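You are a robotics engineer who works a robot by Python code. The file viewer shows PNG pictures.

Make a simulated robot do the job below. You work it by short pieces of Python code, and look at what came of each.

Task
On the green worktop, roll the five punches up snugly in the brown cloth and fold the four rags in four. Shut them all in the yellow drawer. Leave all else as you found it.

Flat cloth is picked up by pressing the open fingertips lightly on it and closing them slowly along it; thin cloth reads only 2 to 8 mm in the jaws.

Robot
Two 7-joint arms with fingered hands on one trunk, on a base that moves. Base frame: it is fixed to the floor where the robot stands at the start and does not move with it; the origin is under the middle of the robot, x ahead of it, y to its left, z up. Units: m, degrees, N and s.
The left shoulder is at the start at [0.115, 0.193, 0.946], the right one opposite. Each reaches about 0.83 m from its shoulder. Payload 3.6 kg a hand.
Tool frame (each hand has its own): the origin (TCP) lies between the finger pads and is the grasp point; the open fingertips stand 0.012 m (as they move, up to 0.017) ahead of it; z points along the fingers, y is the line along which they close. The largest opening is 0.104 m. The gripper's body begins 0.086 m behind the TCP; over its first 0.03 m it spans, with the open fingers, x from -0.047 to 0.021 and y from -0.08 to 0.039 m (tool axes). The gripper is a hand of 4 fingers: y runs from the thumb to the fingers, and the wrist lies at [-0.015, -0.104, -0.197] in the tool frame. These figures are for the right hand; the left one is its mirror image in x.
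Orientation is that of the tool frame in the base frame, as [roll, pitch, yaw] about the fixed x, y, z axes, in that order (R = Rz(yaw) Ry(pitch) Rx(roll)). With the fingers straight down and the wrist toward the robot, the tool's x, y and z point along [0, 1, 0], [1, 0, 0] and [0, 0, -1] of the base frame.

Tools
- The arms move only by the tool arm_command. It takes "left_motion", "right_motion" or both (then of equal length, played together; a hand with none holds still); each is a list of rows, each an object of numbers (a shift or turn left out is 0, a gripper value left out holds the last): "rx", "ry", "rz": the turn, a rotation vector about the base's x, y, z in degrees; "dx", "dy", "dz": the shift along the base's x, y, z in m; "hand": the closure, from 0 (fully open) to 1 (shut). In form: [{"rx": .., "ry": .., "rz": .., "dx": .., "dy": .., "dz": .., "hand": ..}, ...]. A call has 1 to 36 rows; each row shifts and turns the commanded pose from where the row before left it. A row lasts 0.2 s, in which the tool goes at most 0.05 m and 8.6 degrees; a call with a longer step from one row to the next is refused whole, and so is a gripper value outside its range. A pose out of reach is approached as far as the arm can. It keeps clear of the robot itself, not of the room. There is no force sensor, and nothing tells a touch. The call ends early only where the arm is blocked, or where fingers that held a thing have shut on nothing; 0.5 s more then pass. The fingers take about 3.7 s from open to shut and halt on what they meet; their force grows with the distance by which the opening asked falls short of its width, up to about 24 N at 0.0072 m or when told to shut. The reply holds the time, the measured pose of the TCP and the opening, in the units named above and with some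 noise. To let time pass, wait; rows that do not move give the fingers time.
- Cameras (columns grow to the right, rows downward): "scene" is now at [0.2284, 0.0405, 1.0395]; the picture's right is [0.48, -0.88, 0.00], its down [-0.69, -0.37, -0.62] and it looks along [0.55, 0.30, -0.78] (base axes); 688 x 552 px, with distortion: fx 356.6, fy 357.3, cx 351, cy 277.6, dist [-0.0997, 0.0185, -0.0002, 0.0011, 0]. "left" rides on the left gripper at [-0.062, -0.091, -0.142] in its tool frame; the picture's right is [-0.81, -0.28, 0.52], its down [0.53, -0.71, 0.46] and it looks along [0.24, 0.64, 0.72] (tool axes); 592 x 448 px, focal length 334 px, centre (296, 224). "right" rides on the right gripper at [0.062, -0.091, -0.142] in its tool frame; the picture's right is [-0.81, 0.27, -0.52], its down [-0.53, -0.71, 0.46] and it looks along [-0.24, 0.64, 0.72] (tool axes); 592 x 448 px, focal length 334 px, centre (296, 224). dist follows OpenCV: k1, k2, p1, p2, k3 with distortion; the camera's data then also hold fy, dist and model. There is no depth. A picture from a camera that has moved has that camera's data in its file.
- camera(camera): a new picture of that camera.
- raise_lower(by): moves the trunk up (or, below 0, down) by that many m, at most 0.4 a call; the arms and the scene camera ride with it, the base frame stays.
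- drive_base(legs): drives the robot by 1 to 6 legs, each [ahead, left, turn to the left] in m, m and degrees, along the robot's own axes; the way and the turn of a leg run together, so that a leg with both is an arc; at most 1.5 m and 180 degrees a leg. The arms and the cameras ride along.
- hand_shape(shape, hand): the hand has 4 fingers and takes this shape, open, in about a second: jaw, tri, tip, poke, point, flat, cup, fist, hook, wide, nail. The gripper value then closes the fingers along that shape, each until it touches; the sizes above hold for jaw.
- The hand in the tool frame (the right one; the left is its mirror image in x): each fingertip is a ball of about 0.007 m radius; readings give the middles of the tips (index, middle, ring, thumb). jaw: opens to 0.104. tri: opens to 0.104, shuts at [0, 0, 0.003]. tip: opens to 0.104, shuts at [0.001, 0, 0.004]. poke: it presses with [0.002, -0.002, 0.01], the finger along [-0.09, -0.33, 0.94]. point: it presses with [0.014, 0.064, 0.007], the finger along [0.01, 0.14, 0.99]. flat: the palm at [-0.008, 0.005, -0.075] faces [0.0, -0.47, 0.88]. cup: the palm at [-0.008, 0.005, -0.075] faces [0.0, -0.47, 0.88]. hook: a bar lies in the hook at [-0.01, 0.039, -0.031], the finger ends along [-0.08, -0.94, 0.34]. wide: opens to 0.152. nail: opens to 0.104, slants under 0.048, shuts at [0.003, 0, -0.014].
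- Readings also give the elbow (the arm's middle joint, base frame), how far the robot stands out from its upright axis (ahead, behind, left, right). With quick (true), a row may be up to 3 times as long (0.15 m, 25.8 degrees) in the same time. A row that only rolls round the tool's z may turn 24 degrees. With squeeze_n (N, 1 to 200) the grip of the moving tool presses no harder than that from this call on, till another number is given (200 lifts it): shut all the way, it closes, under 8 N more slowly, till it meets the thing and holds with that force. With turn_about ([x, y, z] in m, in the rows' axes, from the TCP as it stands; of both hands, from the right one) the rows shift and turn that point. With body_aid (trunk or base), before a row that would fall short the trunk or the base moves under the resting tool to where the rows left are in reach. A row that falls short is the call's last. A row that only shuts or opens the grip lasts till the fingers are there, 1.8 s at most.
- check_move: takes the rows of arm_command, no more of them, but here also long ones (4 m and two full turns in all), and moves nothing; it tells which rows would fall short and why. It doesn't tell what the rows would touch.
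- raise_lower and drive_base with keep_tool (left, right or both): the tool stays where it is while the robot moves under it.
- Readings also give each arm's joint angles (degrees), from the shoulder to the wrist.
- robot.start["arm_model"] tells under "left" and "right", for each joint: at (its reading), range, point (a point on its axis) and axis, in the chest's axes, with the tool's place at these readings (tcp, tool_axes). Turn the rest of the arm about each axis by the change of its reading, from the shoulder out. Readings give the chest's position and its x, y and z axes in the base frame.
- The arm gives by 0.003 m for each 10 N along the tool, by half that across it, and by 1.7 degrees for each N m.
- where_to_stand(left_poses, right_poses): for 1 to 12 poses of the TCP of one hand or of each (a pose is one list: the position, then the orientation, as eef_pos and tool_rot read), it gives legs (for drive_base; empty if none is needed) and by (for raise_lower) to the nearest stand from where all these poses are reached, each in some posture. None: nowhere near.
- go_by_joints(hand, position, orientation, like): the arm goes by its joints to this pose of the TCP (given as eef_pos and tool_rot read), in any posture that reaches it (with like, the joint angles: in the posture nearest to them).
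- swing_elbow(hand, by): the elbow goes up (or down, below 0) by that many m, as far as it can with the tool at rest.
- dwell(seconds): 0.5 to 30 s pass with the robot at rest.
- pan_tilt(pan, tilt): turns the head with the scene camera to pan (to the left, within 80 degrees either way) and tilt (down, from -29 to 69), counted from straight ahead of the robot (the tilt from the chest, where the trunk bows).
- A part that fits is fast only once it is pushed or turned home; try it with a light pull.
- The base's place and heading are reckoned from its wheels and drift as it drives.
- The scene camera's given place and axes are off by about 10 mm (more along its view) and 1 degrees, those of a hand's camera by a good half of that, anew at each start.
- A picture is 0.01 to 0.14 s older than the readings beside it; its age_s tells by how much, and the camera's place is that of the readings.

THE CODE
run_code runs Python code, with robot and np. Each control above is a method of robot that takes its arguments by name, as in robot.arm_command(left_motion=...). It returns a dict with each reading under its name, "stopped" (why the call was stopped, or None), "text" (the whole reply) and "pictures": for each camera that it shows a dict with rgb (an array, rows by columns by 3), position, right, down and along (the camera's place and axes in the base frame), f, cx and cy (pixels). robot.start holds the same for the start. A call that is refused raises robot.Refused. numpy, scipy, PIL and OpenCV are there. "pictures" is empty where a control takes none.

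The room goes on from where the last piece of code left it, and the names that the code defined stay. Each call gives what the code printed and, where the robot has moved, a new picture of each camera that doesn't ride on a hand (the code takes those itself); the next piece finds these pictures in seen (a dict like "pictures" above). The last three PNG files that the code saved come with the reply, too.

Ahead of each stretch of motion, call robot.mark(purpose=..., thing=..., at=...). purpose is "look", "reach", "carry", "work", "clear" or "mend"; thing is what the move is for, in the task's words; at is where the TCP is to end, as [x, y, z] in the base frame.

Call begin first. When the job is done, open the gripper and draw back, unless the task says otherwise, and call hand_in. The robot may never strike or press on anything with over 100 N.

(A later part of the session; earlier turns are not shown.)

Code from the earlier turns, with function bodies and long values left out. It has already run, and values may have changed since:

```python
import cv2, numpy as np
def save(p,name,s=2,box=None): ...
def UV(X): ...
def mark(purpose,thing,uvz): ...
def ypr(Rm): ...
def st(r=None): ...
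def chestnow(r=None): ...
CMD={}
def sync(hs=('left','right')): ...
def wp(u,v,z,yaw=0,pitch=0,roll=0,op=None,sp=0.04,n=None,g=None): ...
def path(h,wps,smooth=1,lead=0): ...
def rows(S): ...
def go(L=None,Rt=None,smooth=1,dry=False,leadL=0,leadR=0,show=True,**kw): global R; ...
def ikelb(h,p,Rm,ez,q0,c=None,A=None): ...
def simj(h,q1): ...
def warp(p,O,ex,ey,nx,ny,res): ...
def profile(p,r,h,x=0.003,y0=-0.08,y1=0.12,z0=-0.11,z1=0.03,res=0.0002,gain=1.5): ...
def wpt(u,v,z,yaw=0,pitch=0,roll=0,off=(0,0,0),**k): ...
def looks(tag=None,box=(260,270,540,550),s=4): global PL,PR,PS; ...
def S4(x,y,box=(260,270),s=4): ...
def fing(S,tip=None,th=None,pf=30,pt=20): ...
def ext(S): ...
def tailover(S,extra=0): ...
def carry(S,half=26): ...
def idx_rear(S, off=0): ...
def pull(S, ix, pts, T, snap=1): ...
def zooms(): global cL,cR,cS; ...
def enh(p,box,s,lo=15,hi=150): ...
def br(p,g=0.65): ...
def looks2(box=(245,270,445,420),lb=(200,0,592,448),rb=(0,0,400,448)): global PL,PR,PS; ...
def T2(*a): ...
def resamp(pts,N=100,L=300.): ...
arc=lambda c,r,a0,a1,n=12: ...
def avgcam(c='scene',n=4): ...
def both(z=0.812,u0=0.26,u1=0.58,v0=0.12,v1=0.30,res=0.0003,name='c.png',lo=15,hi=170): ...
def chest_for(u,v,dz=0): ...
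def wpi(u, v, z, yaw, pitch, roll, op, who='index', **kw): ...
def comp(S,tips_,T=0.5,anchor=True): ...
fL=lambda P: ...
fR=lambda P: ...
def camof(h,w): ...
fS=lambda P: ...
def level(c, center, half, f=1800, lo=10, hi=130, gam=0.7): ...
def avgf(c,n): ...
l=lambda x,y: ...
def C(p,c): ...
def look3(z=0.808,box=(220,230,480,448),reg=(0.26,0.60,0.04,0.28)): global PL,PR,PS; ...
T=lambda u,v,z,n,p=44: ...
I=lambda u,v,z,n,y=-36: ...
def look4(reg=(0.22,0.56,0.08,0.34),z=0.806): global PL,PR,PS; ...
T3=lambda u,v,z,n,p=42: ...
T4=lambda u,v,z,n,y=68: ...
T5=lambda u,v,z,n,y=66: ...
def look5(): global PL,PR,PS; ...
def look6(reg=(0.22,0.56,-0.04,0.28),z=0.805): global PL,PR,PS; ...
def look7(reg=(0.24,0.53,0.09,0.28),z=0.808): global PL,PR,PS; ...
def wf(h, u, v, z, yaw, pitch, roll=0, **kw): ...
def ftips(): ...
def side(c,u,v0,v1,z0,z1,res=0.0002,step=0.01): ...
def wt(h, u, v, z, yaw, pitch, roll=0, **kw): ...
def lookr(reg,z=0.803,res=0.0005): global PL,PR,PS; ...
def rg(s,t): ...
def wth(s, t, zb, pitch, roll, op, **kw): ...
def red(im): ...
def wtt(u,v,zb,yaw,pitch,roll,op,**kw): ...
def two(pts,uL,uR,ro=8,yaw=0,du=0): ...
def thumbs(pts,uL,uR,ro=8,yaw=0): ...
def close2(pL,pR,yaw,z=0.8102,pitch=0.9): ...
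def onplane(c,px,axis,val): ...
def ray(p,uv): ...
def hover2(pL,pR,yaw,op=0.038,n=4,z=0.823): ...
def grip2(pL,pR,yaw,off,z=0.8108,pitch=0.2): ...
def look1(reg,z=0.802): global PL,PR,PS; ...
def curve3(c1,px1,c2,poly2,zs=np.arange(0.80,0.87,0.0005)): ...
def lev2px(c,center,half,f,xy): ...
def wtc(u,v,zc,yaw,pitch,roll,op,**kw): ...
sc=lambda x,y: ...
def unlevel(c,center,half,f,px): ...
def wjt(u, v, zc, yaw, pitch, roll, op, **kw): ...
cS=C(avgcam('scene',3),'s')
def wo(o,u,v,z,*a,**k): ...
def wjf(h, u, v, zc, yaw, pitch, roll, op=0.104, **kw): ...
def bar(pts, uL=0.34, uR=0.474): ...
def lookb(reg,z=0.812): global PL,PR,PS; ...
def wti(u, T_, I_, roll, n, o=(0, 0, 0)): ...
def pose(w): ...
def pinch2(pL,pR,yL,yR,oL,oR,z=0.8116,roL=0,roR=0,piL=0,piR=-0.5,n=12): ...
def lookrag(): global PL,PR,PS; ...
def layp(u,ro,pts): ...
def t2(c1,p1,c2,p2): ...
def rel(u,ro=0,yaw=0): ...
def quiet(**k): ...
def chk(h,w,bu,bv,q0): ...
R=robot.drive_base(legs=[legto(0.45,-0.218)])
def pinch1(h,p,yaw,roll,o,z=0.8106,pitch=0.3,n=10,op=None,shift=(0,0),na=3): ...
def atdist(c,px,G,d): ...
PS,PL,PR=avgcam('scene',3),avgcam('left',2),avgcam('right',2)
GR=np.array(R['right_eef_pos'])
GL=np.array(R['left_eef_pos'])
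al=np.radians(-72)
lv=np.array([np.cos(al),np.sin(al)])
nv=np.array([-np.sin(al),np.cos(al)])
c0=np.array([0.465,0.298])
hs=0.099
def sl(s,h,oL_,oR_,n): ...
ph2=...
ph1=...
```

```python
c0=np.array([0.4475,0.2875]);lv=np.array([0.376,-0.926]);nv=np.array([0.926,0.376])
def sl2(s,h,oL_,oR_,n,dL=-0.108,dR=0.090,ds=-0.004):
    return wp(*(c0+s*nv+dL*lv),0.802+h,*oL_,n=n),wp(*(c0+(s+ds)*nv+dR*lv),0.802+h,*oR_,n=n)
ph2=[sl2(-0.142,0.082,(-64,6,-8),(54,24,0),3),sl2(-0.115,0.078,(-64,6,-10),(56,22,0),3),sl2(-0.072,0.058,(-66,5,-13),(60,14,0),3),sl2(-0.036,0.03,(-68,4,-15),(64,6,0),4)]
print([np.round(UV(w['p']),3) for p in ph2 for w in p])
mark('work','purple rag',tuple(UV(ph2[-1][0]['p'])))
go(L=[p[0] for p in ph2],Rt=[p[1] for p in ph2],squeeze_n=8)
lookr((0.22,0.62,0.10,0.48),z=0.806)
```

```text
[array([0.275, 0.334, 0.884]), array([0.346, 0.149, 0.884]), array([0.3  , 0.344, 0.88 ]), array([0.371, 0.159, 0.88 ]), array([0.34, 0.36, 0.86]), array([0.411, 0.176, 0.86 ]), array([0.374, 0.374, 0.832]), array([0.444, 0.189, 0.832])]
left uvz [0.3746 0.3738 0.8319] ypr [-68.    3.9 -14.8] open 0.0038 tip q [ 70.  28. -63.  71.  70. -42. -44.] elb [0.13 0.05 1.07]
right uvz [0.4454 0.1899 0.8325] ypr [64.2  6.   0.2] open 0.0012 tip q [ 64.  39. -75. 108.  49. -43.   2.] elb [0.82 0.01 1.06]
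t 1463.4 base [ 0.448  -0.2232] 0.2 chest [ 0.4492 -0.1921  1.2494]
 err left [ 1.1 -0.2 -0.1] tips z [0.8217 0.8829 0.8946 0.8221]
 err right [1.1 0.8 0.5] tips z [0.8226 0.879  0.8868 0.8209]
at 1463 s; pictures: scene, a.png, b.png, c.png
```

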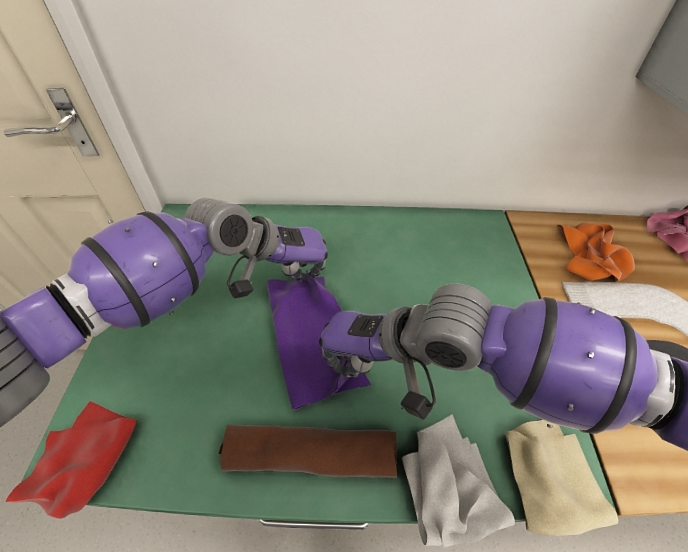

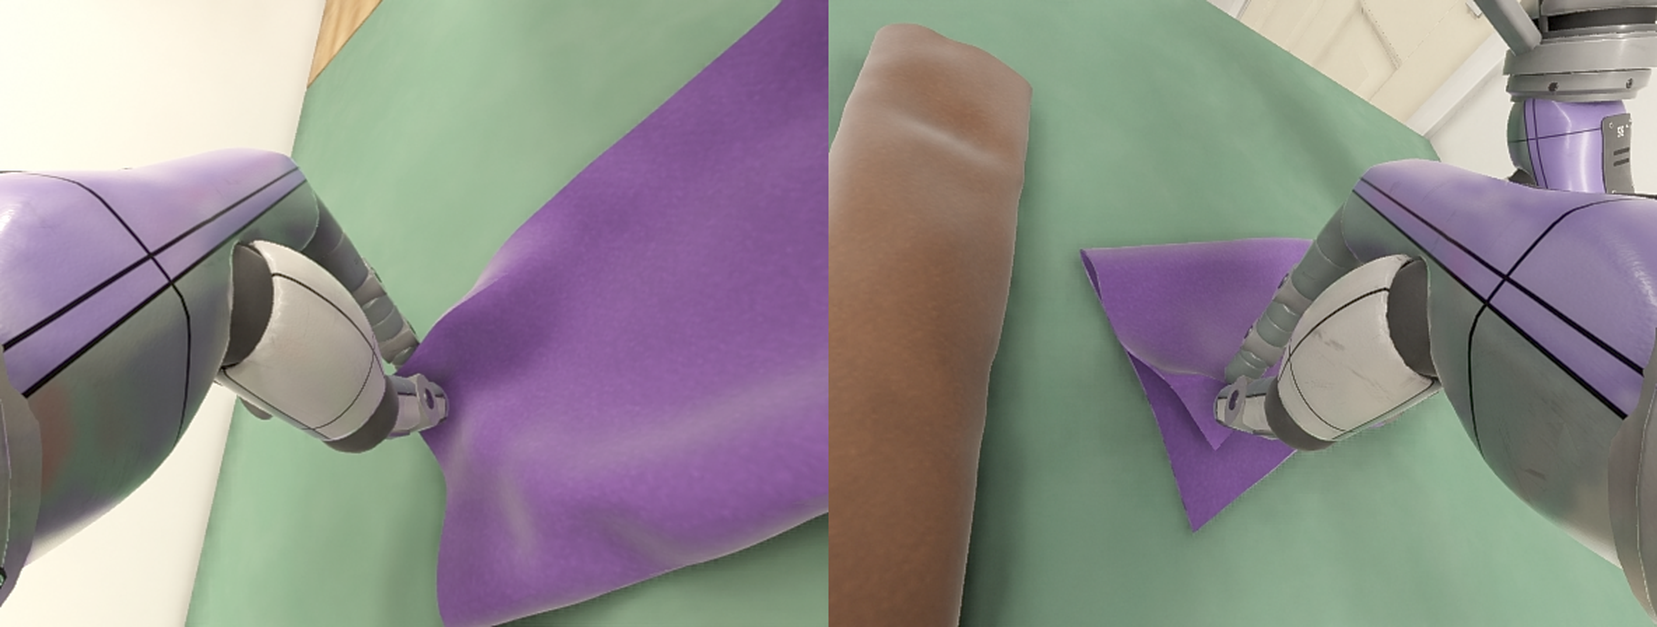

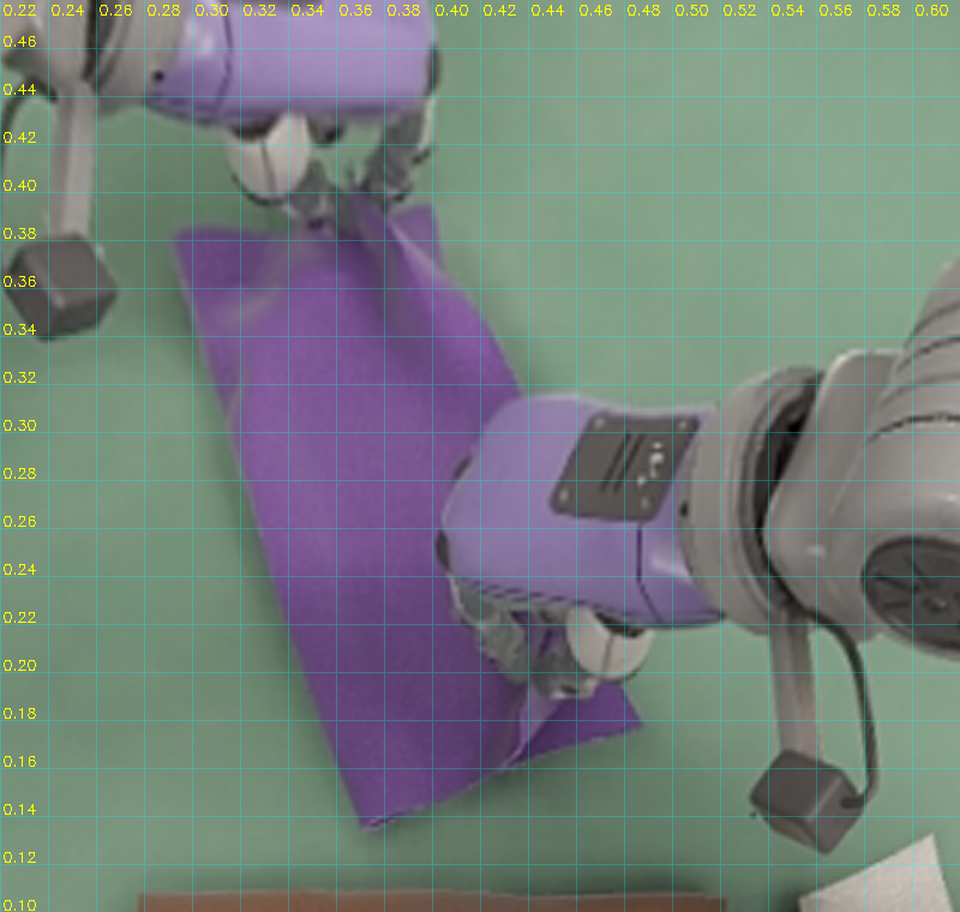

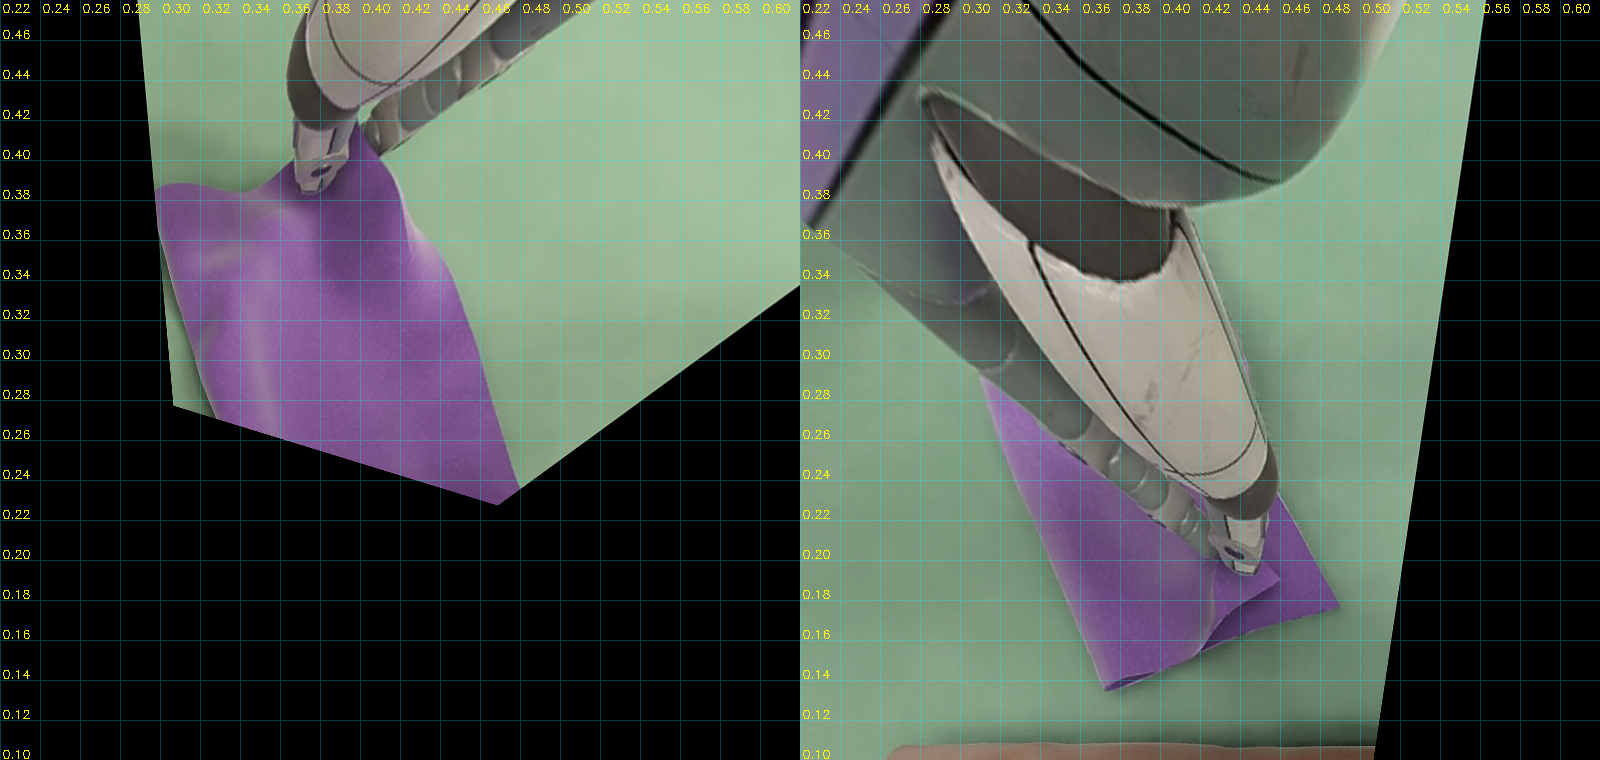

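```python
yL=np.array([np.sin(np.radians(68)),np.cos(np.radians(68))]);yR=np.array([-np.sin(np.radians(64)),np.cos(np.radians(64))])
pL=np.array([0.376,0.376]);pR=np.array([0.448,0.190])
L=[wp(*pL,0.824,-68,2,-15,n=2),wp(*(pL+0.013*yL),0.823,-68,2,-15,op=0.028,n=7),wp(*(pL+0.018*yL),0.845,-66,4,-12,op=0.036,n=2),wp(0.35,0.36,0.90,-50,8,-4,op=0.046,n=3),wp(0.29,0.31,0.90,-20,8,6,op=0.05,n=4)]
Rt=[wp(*pR,0.824,64,3,0,n=2),wp(*(pR-0.013*yR),0.823,64,2,0,op=0.028,n=7),wp(*(pR-0.018*yR),0.845,62,4,0,op=0.036,n=2),wp(0.50,0.22,0.89,50,8,-4,op=0.046,n=3),wp(0.53,0.28,0.89,30,8,-10,op=0.05,n=4)]
mark('clear','purple rag',(0.29,0.31,0.90))
go(L=L,Rt=Rt,squeeze_n=7)
lookr((0.22,0.62,0.10,0.48),z=0.806)
```

```text
left uvz [0.2902 0.3101 0.9008] ypr [-20.    8.2   6.1] open 0.0487 tip q [ 56.  49. -48. 105.  43. -51.  28.] elb [ 0.04 -0.03  1.07]
right uvz [0.531  0.2802 0.8905] ypr [ 30.    8.  -10.2] open 0.0484 tip q [ 62.  46. -61. 107.  47. -45.  29.] elb [ 0.85 -0.01  1.08]
t 1467.4 base [ 0.448  -0.2232] 0.2 chest [ 0.4494 -0.1924  1.2502]
 err left [0.2 0.1 0.8] tips z [0.8946 0.9387 0.9447 0.8861]
 err right [1.  0.2 0.5] tips z [0.8838 0.9284 0.932  0.8761]
at 1467 s; pictures: scene, a.png, b.png, c.png
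```

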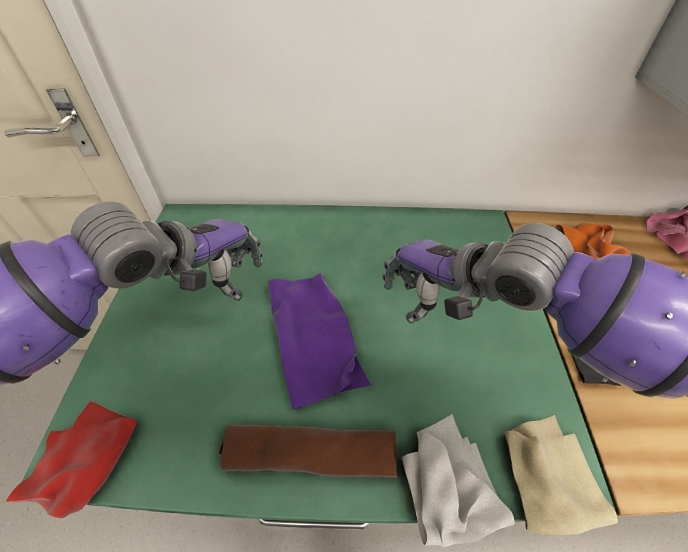

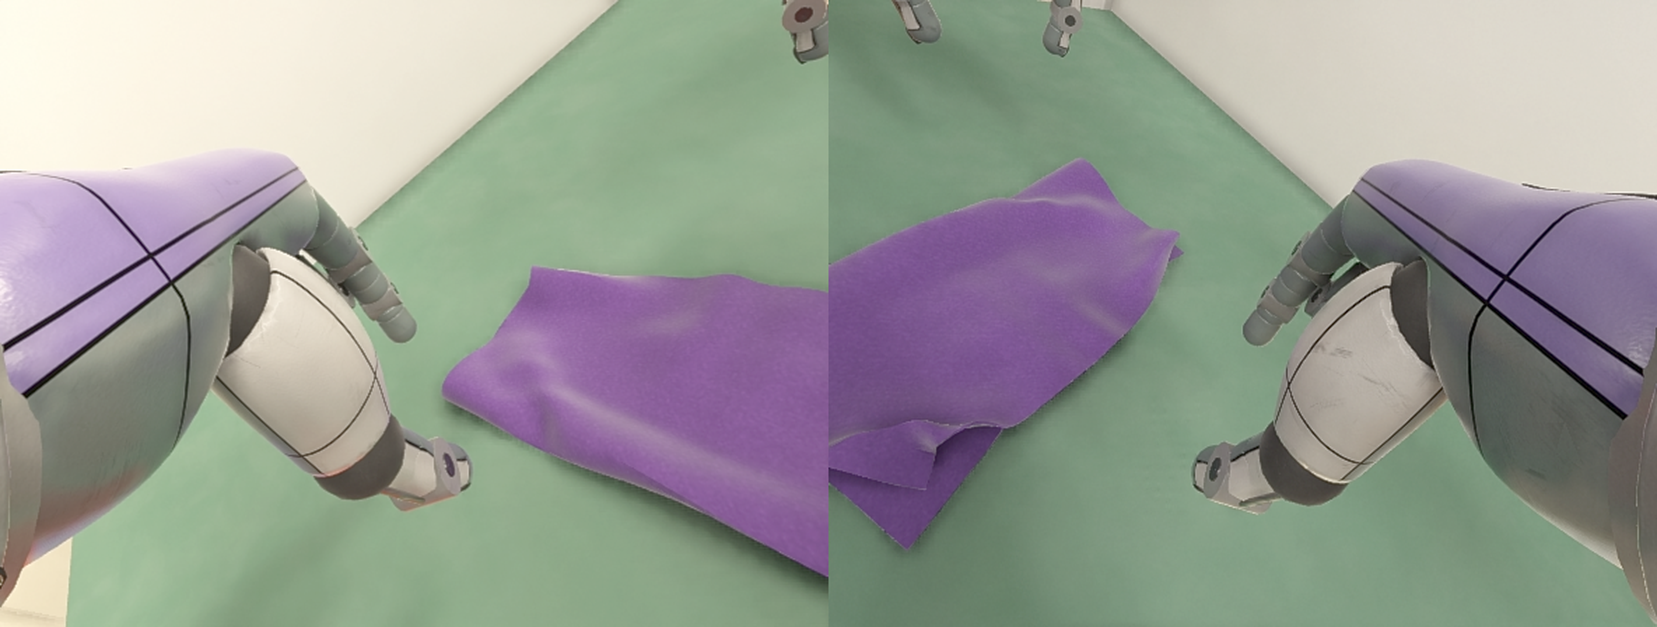

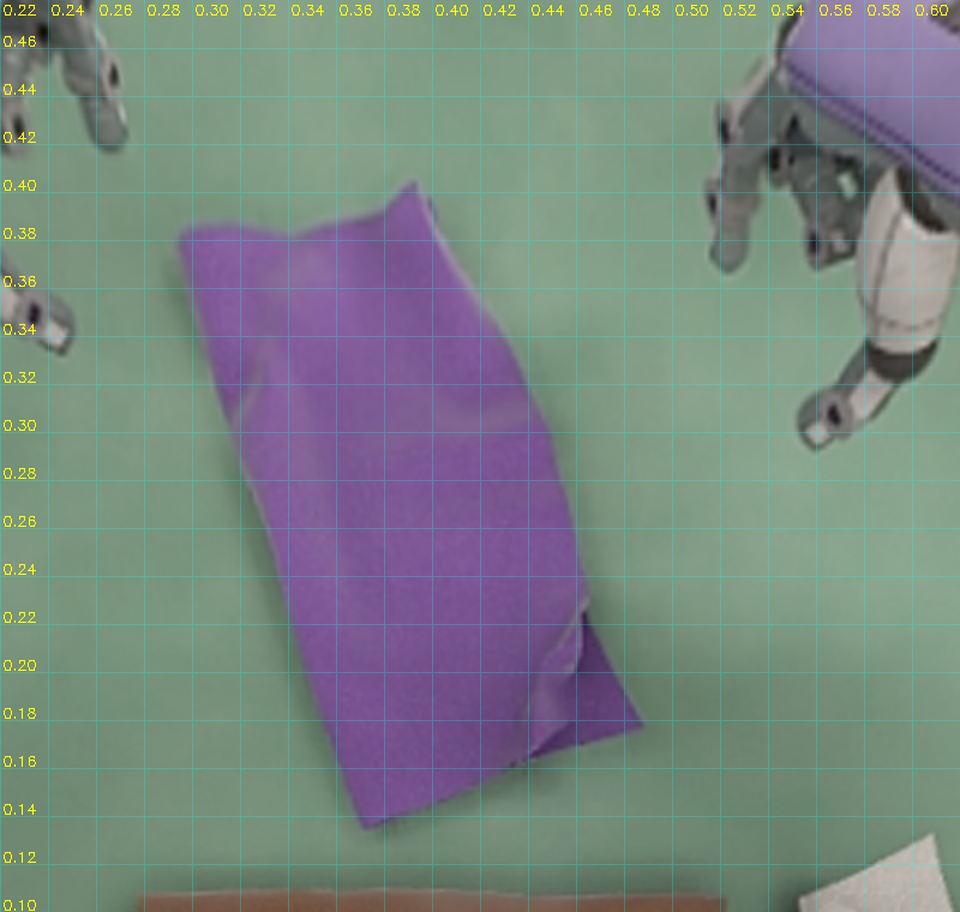

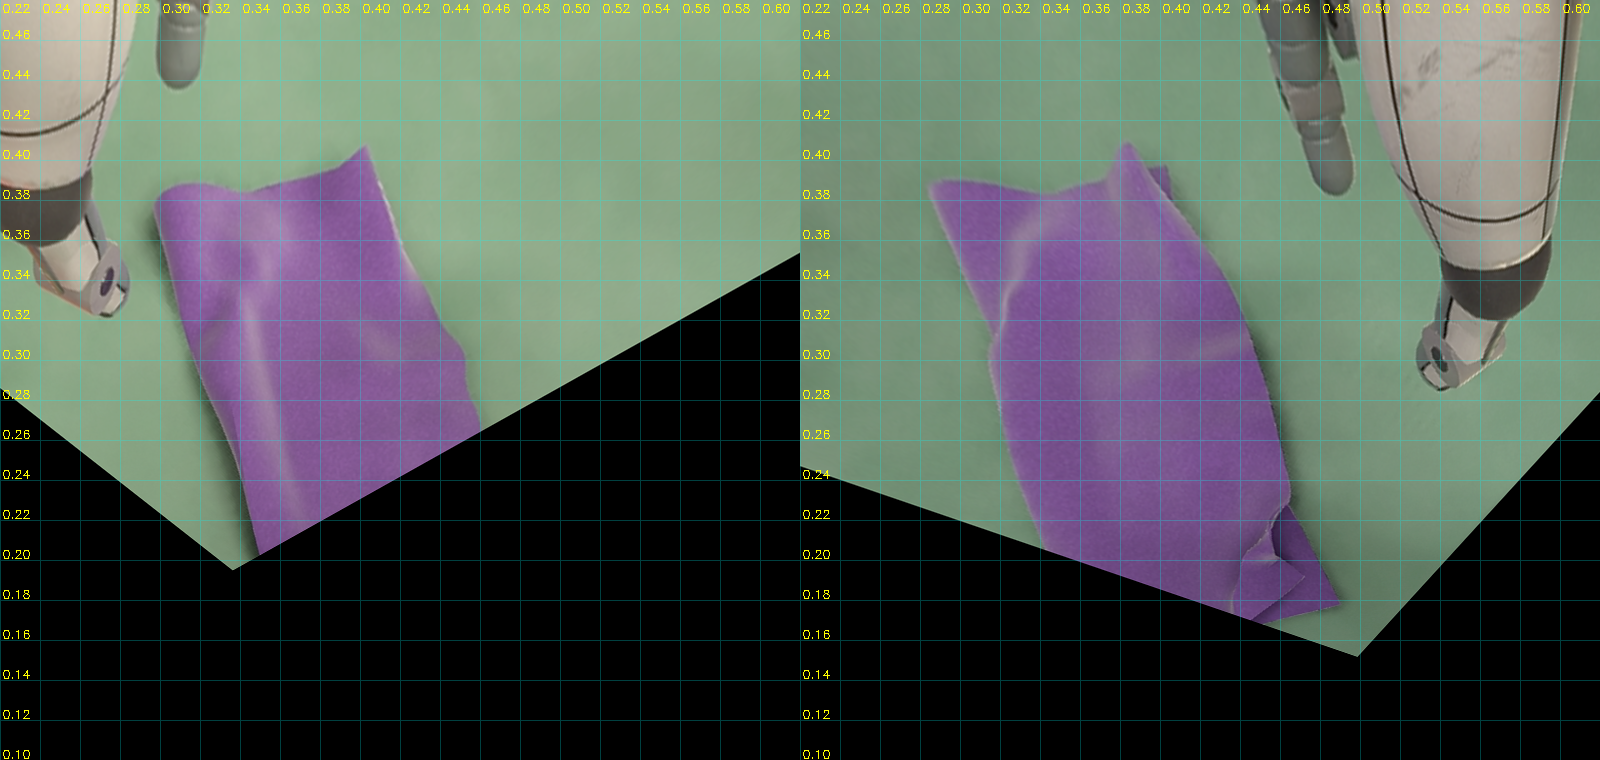

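```python
pL=np.array([0.3545,0.2645]);pR=np.array([0.428,0.284]);yw=15
L=[wp(0.33,0.28,0.87,0,4,16,op=0.046,n=3),wp(*pL,0.83,yw,0.2,22,n=3),wp(*pL,0.83,yw,0.2,22,n=1)]
Rt=[wp(0.47,0.283,0.865,21,4,-17,op=0.046,n=3),wp(*pR,0.83,yw,0.2,-22,n=3),wp(*pR,0.83,yw,0.2,-22,n=1)]
print(quiet(L=L,Rt=Rt))
mark('reach','purple rag',(*pL,0.811))
go(L=L,Rt=Rt,squeeze_n=7)
oL,oR=[UV(R[h+'_eef_pos'])-UV(CMD[h][0]) for h in ('left','right')];ftips()
lookr((0.25,0.55,0.12,0.42),z=0.808,res=0.0004)
```

```text
(True, 'rows 7 in reach\n')
left uvz [0.3539 0.2649 0.8299] ypr [15.1  0.1 22.1] open 0.0461 tip q [ 37.  32. -41. 109.  11. -64.  71.] elb [ 0.11 -0.08  0.99]
right uvz [0.4292 0.285  0.8301] ypr [ 15.1   0.1 -22. ] open 0.0458 tip q [ 58.  27. -60.  92.  35. -50.  49.] elb [0.76 0.02 1.02]
t 1469.1 base [ 0.448  -0.2232] 0.2 chest [ 0.4492 -0.1923  1.2499]
 err left [-0.6  0.4 -0.1] tips z [0.8187 0.8633 0.8649 0.8198]
 err right [1.2 1.  0.1] tips z [0.8192 0.8648 0.8649 0.8204]
left [[0.3468, 0.2953, 0.8257], [0.3301, 0.2536, 0.8703], [0.3135, 0.2466, 0.8719], [0.3631, 0.2355, 0.8268]]
right [[0.4209, 0.3131, 0.8262], [0.4544, 0.2876, 0.8718], [0.4732, 0.2897, 0.8719], [0.4361, 0.2551, 0.8274]]
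at 1469 s; pictures: scene, a.png, b.png, c.png
```

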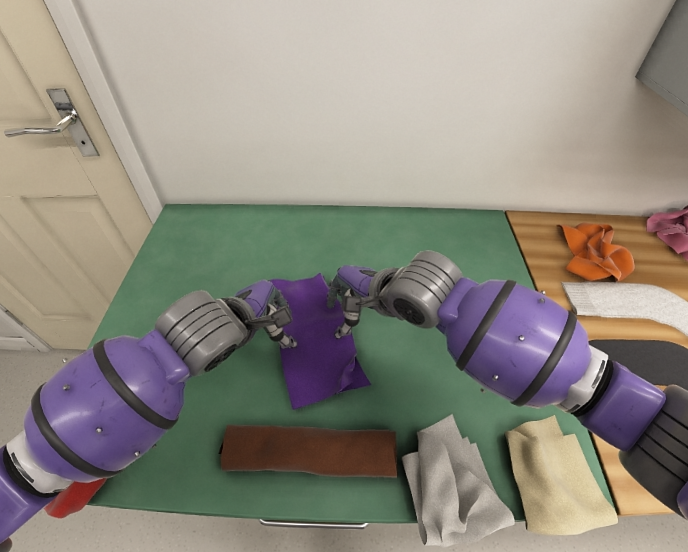

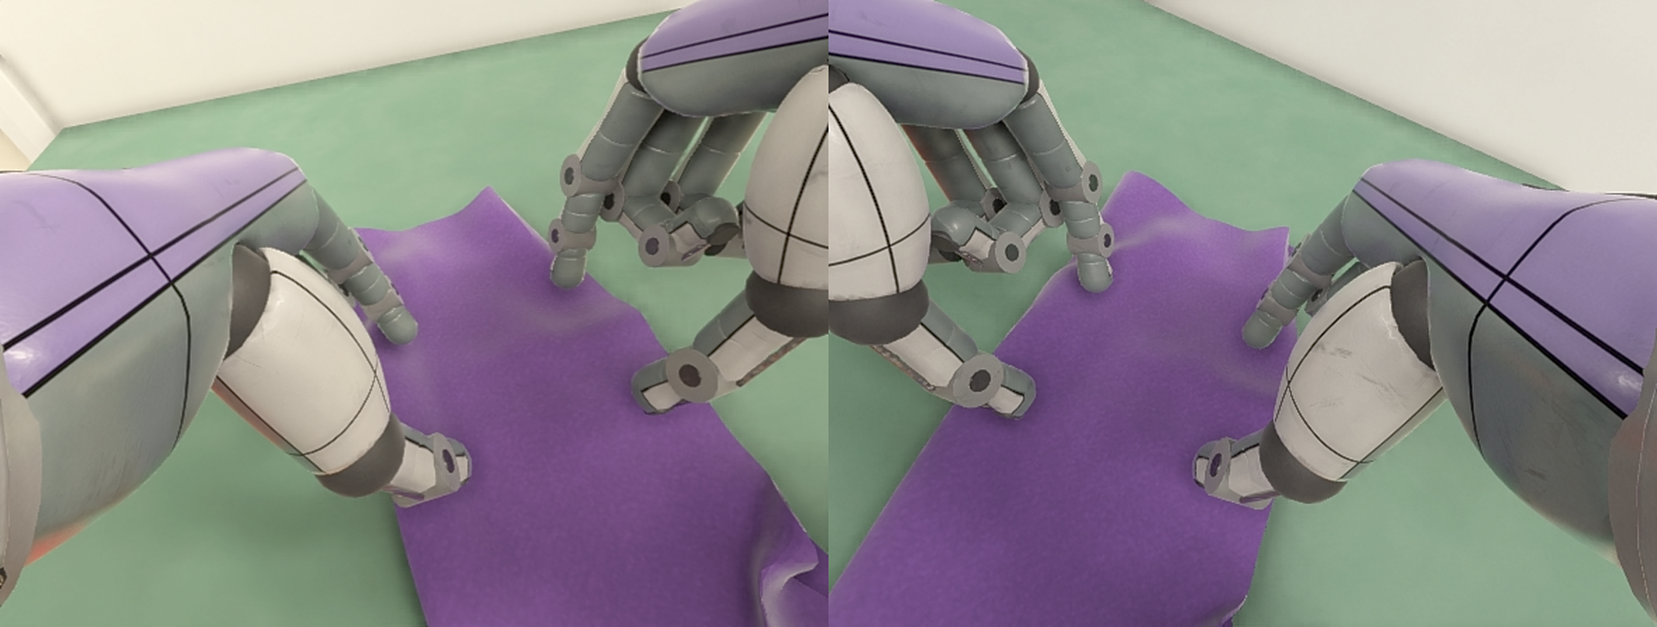

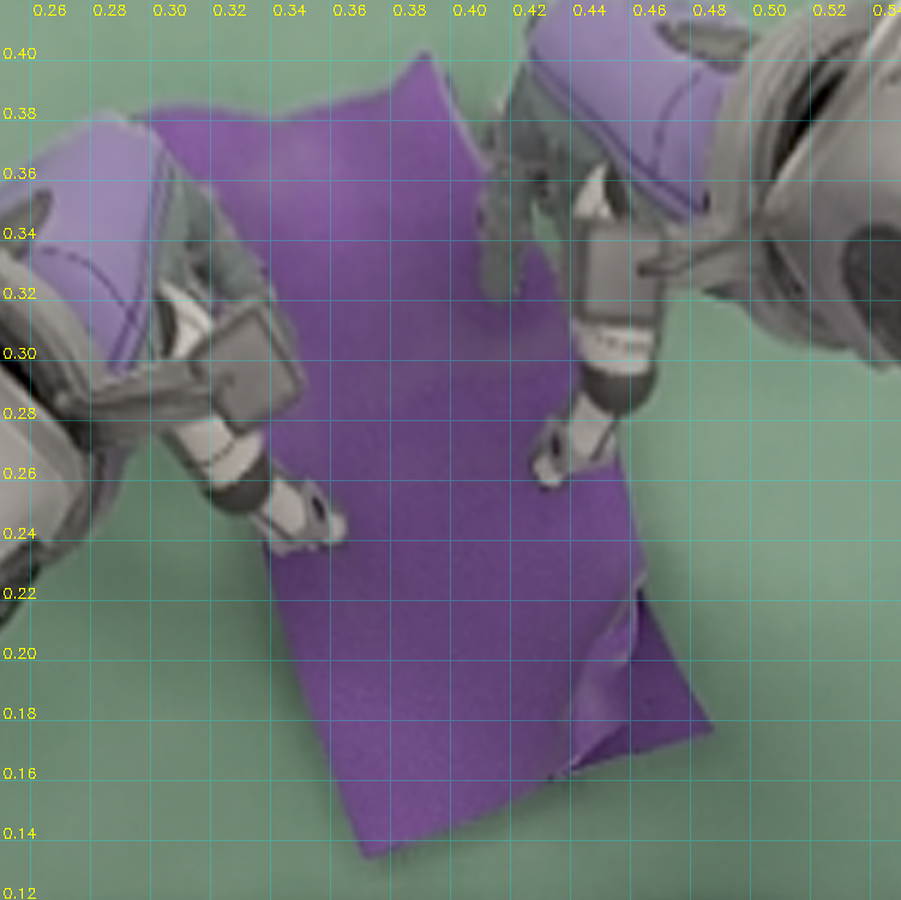

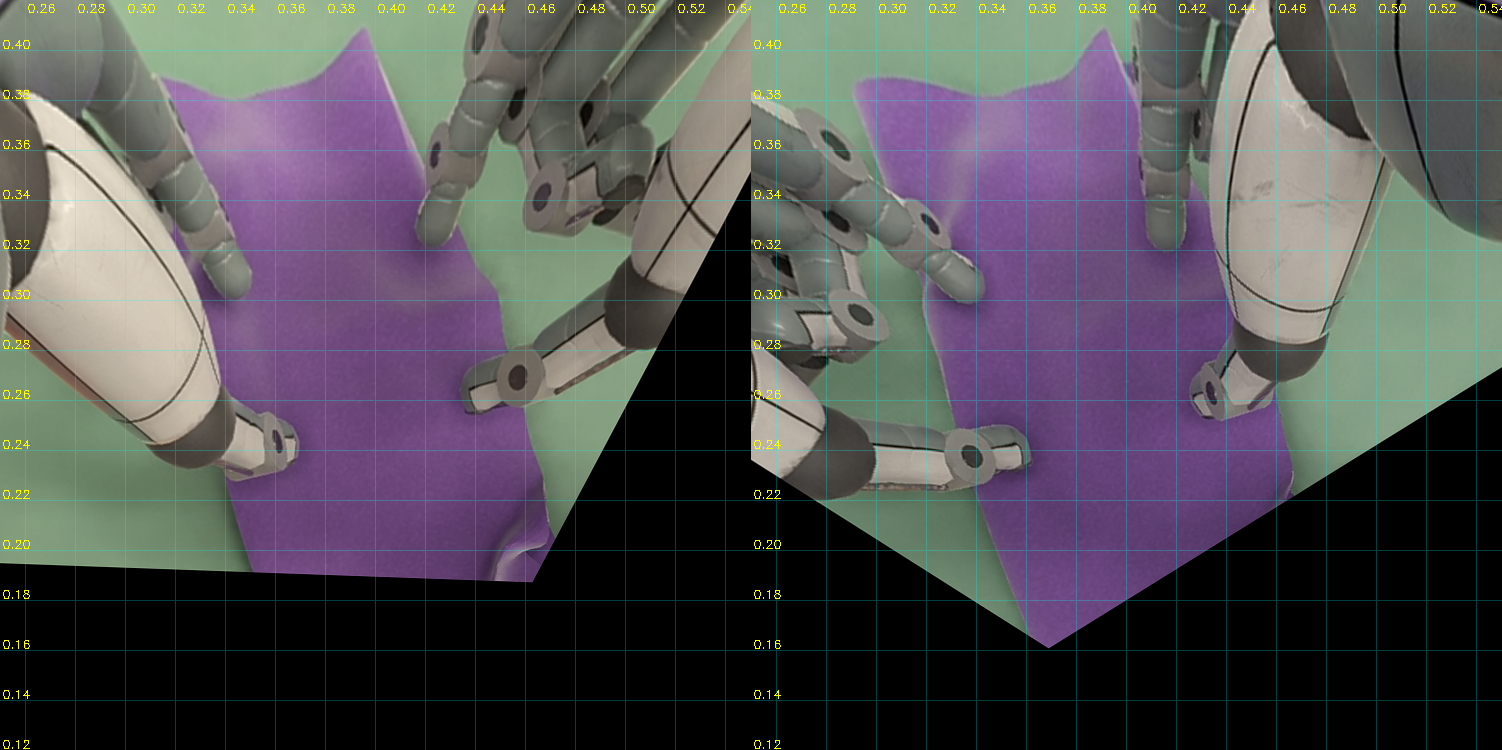

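```python
pL=np.array([0.351,0.2635]);pR=np.array([0.4235,0.283]);yv=np.array([-np.sin(np.radians(yw)),np.cos(np.radians(yw))])
def pinchW(pL,pR,yw,oL,oR,z=0.811,ro=22,sh=0.018,n=12,pit=0.3):
    yv=np.array([-np.sin(np.radians(yw)),np.cos(np.radians(yw))])
    go(L=[wo(oL,*pL,z,yw,pit,ro,n=4),wo(oL,*pL,z,yw,pit,ro,n=1)],Rt=[wo(oR,*pR,z,yw,pit,-ro,n=4),wo(oR,*pR,z,yw,pit,-ro,n=1)],smooth=0,squeeze_n=7,show=False);ftips()
    a,b=pL+sh*yv,pR+sh*yv
    try: go(L=[wo(oL,*a,z-0.0008,yw,pit,ro,g=1,n=n),wo(oL,*a,z+0.0007,yw,pit,ro,g=1,n=2)],Rt=[wo(oR,*b,z-0.0008,yw,pit,-ro,g=1,n=n),wo(oR,*b,z+0.0007,yw,pit,-ro,g=1,n=2)],smooth=0,squeeze_n=7)
    except RuntimeError as e: print(e)
    ftips()
pinchW(pL,pR,yw,oL,oR)
lookr((0.25,0.55,0.12,0.42),z=0.808,res=0.0004)
```

```text
left [[0.3462, 0.2924, 0.8093], [0.3282, 0.2522, 0.8533], [0.3116, 0.2453, 0.8549], [0.3611, 0.2339, 0.8098]]
right [[0.415, 0.3108, 0.8095], [0.4487, 0.2852, 0.8548], [0.4675, 0.2874, 0.855], [0.4304, 0.253, 0.8103]]
left uvz [0.3467 0.2807 0.8126] ypr [15.   0.1 22. ] open 0.0104 tip q [ 39.  32. -42. 103.  12. -59.  70.] elb [ 0.11 -0.07  0.99]
right uvz [0.4189 0.3    0.8122] ypr [ 15.2   0.2 -22. ] open 0.0099 tip q [ 59.  23. -61.  85.  35. -47.  46.] elb [0.74 0.02 1.02]
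t 1473.9 base [ 0.448  -0.2232] 0.2 chest [ 0.4493 -0.1925  1.25  ]
 err left [-0.2  0.2  0.8] tips z [0.8032 0.8572 0.857  0.8046]
 err right [1.2 0.6 0.6] tips z [0.8027 0.8565 0.8576 0.8043]
left [[0.3467, 0.2883, 0.8102], [0.3174, 0.2704, 0.8642], [0.3013, 0.2637, 0.864], [0.3512, 0.2722, 0.8116]]
right [[0.4137, 0.3072, 0.8097], [0.4481, 0.3045, 0.8635], [0.4662, 0.3085, 0.8646], [0.4197, 0.2912, 0.8113]]
at 1474 s; pictures: scene, a.png, b.png, c.png
```

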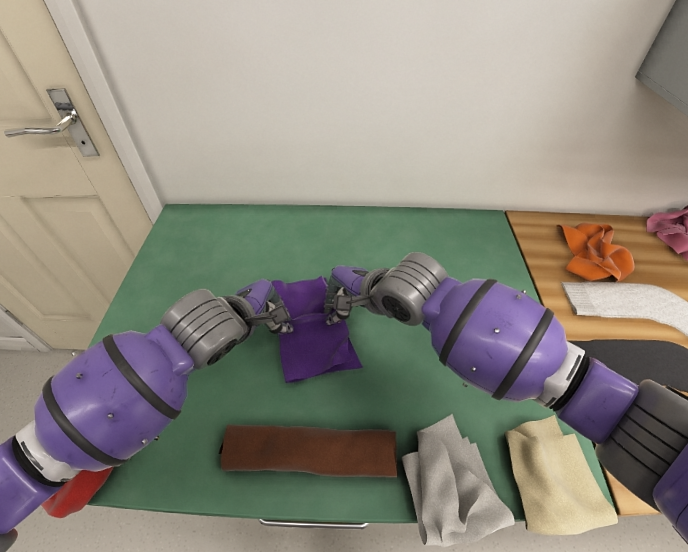

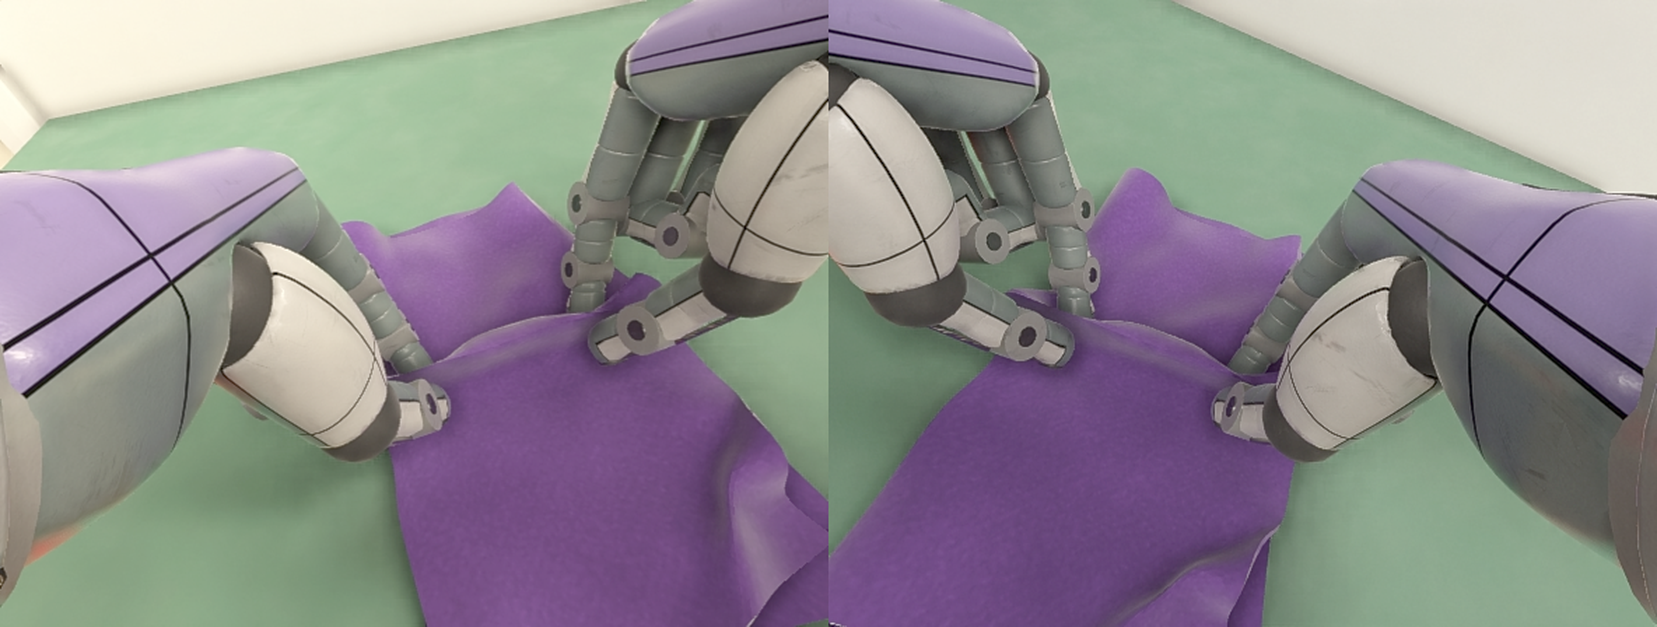

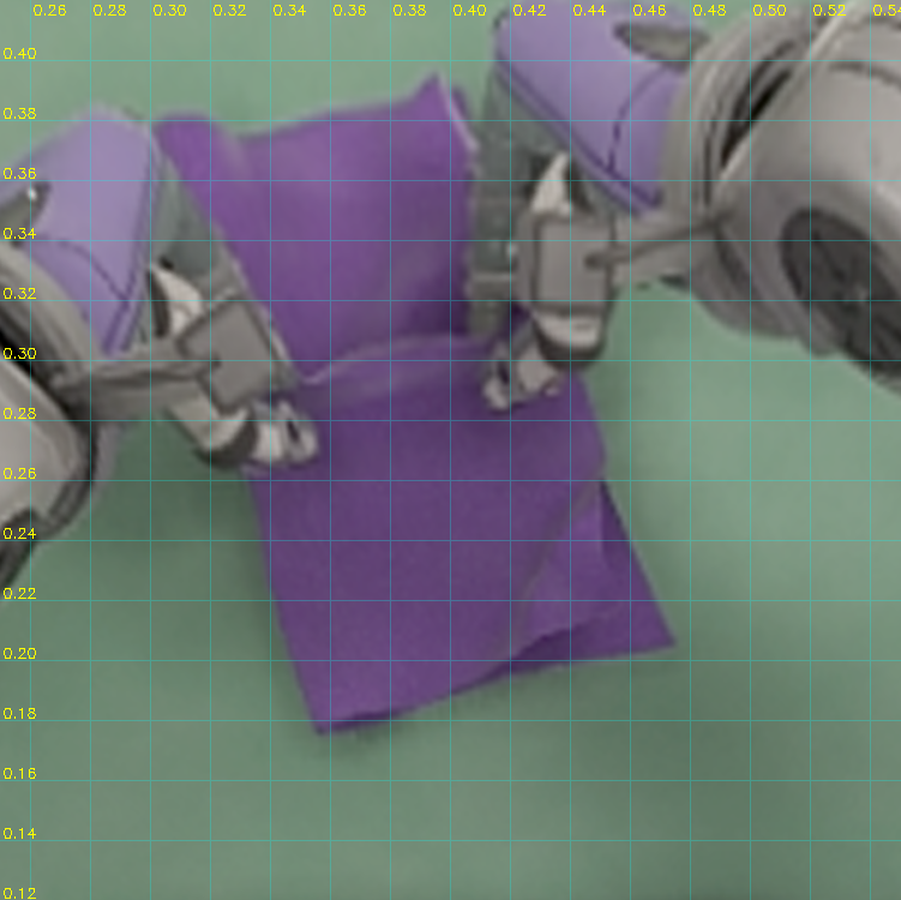

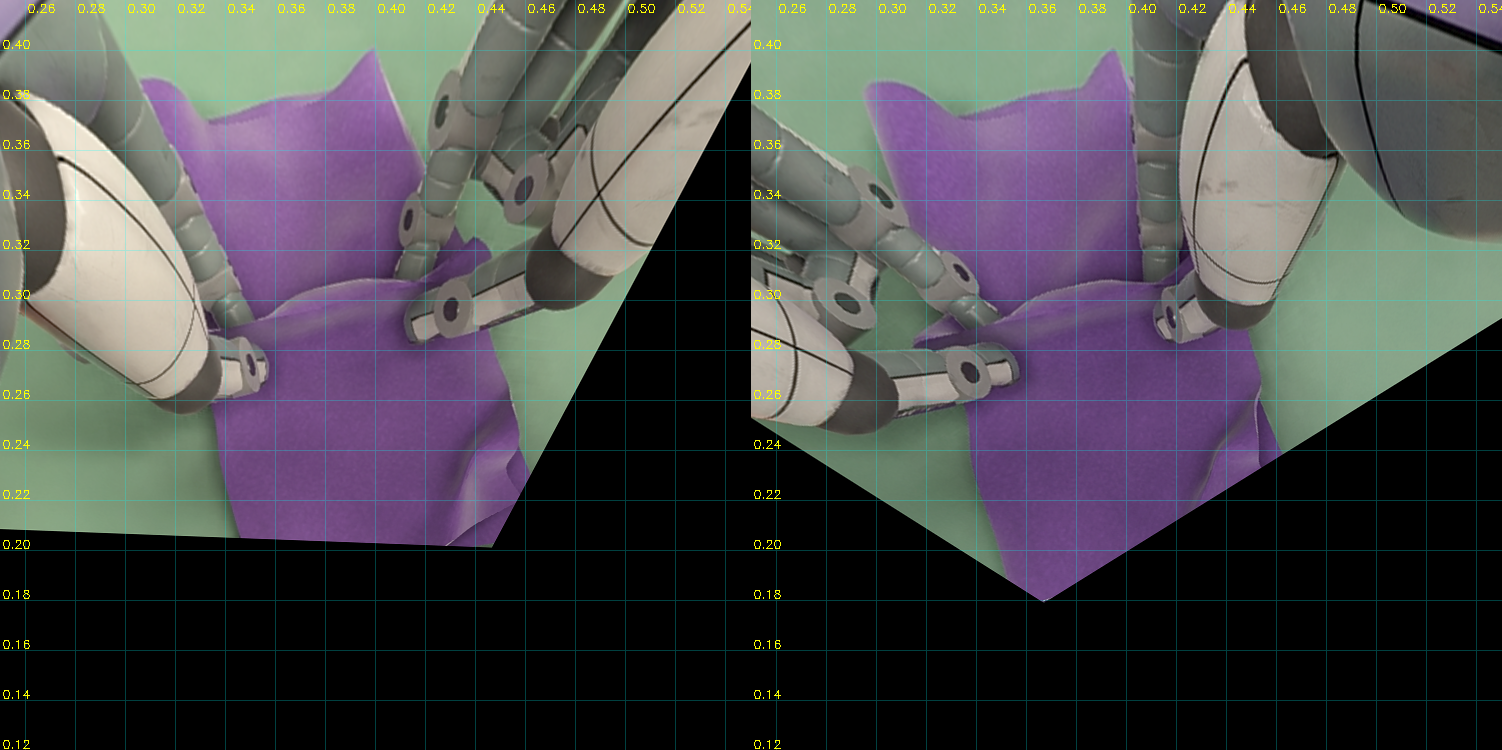

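```python
a=np.array([0.347,0.2807]);b=np.array([0.4177,0.2995])
mark('work','purple rag',(*a,0.86))
go(L=[wp(*a,0.83,yw,0.3,22,n=3),wp(*a,0.86,yw,4,22,n=3)],Rt=[wp(*b,0.83,yw,0.3,-22,n=3),wp(*b,0.86,yw,4,-22,n=3)],squeeze_n=9)
lookr((0.25,0.55,0.12,0.42),z=0.808,res=0.0004)
```

```text
left uvz [0.3472 0.2813 0.8596] ypr [15.   3.9 22.3] open 0.0067 tip q [ 39.  33. -40. 111.  11. -64.  71.] elb [ 0.1  -0.07  0.99]
right uvz [0.419  0.3004 0.8598] ypr [ 14.9   4.  -22. ] open 0.0058 tip q [ 60.  26. -60.  94.  33. -50.  50.] elb [0.76 0.02 1.03]
t 1475.8 base [ 0.448  -0.2232] 0.2 chest [ 0.4493 -0.1922  1.2498]
 err left [ 0.2  0.6 -0.4] tips z [0.8516 0.9038 0.9034 0.8507]
 err right [ 1.3  0.9 -0.2] tips z [0.8508 0.9038 0.9048 0.8513]
at 1476 s; pictures: scene, a.png, b.png, c.png
```

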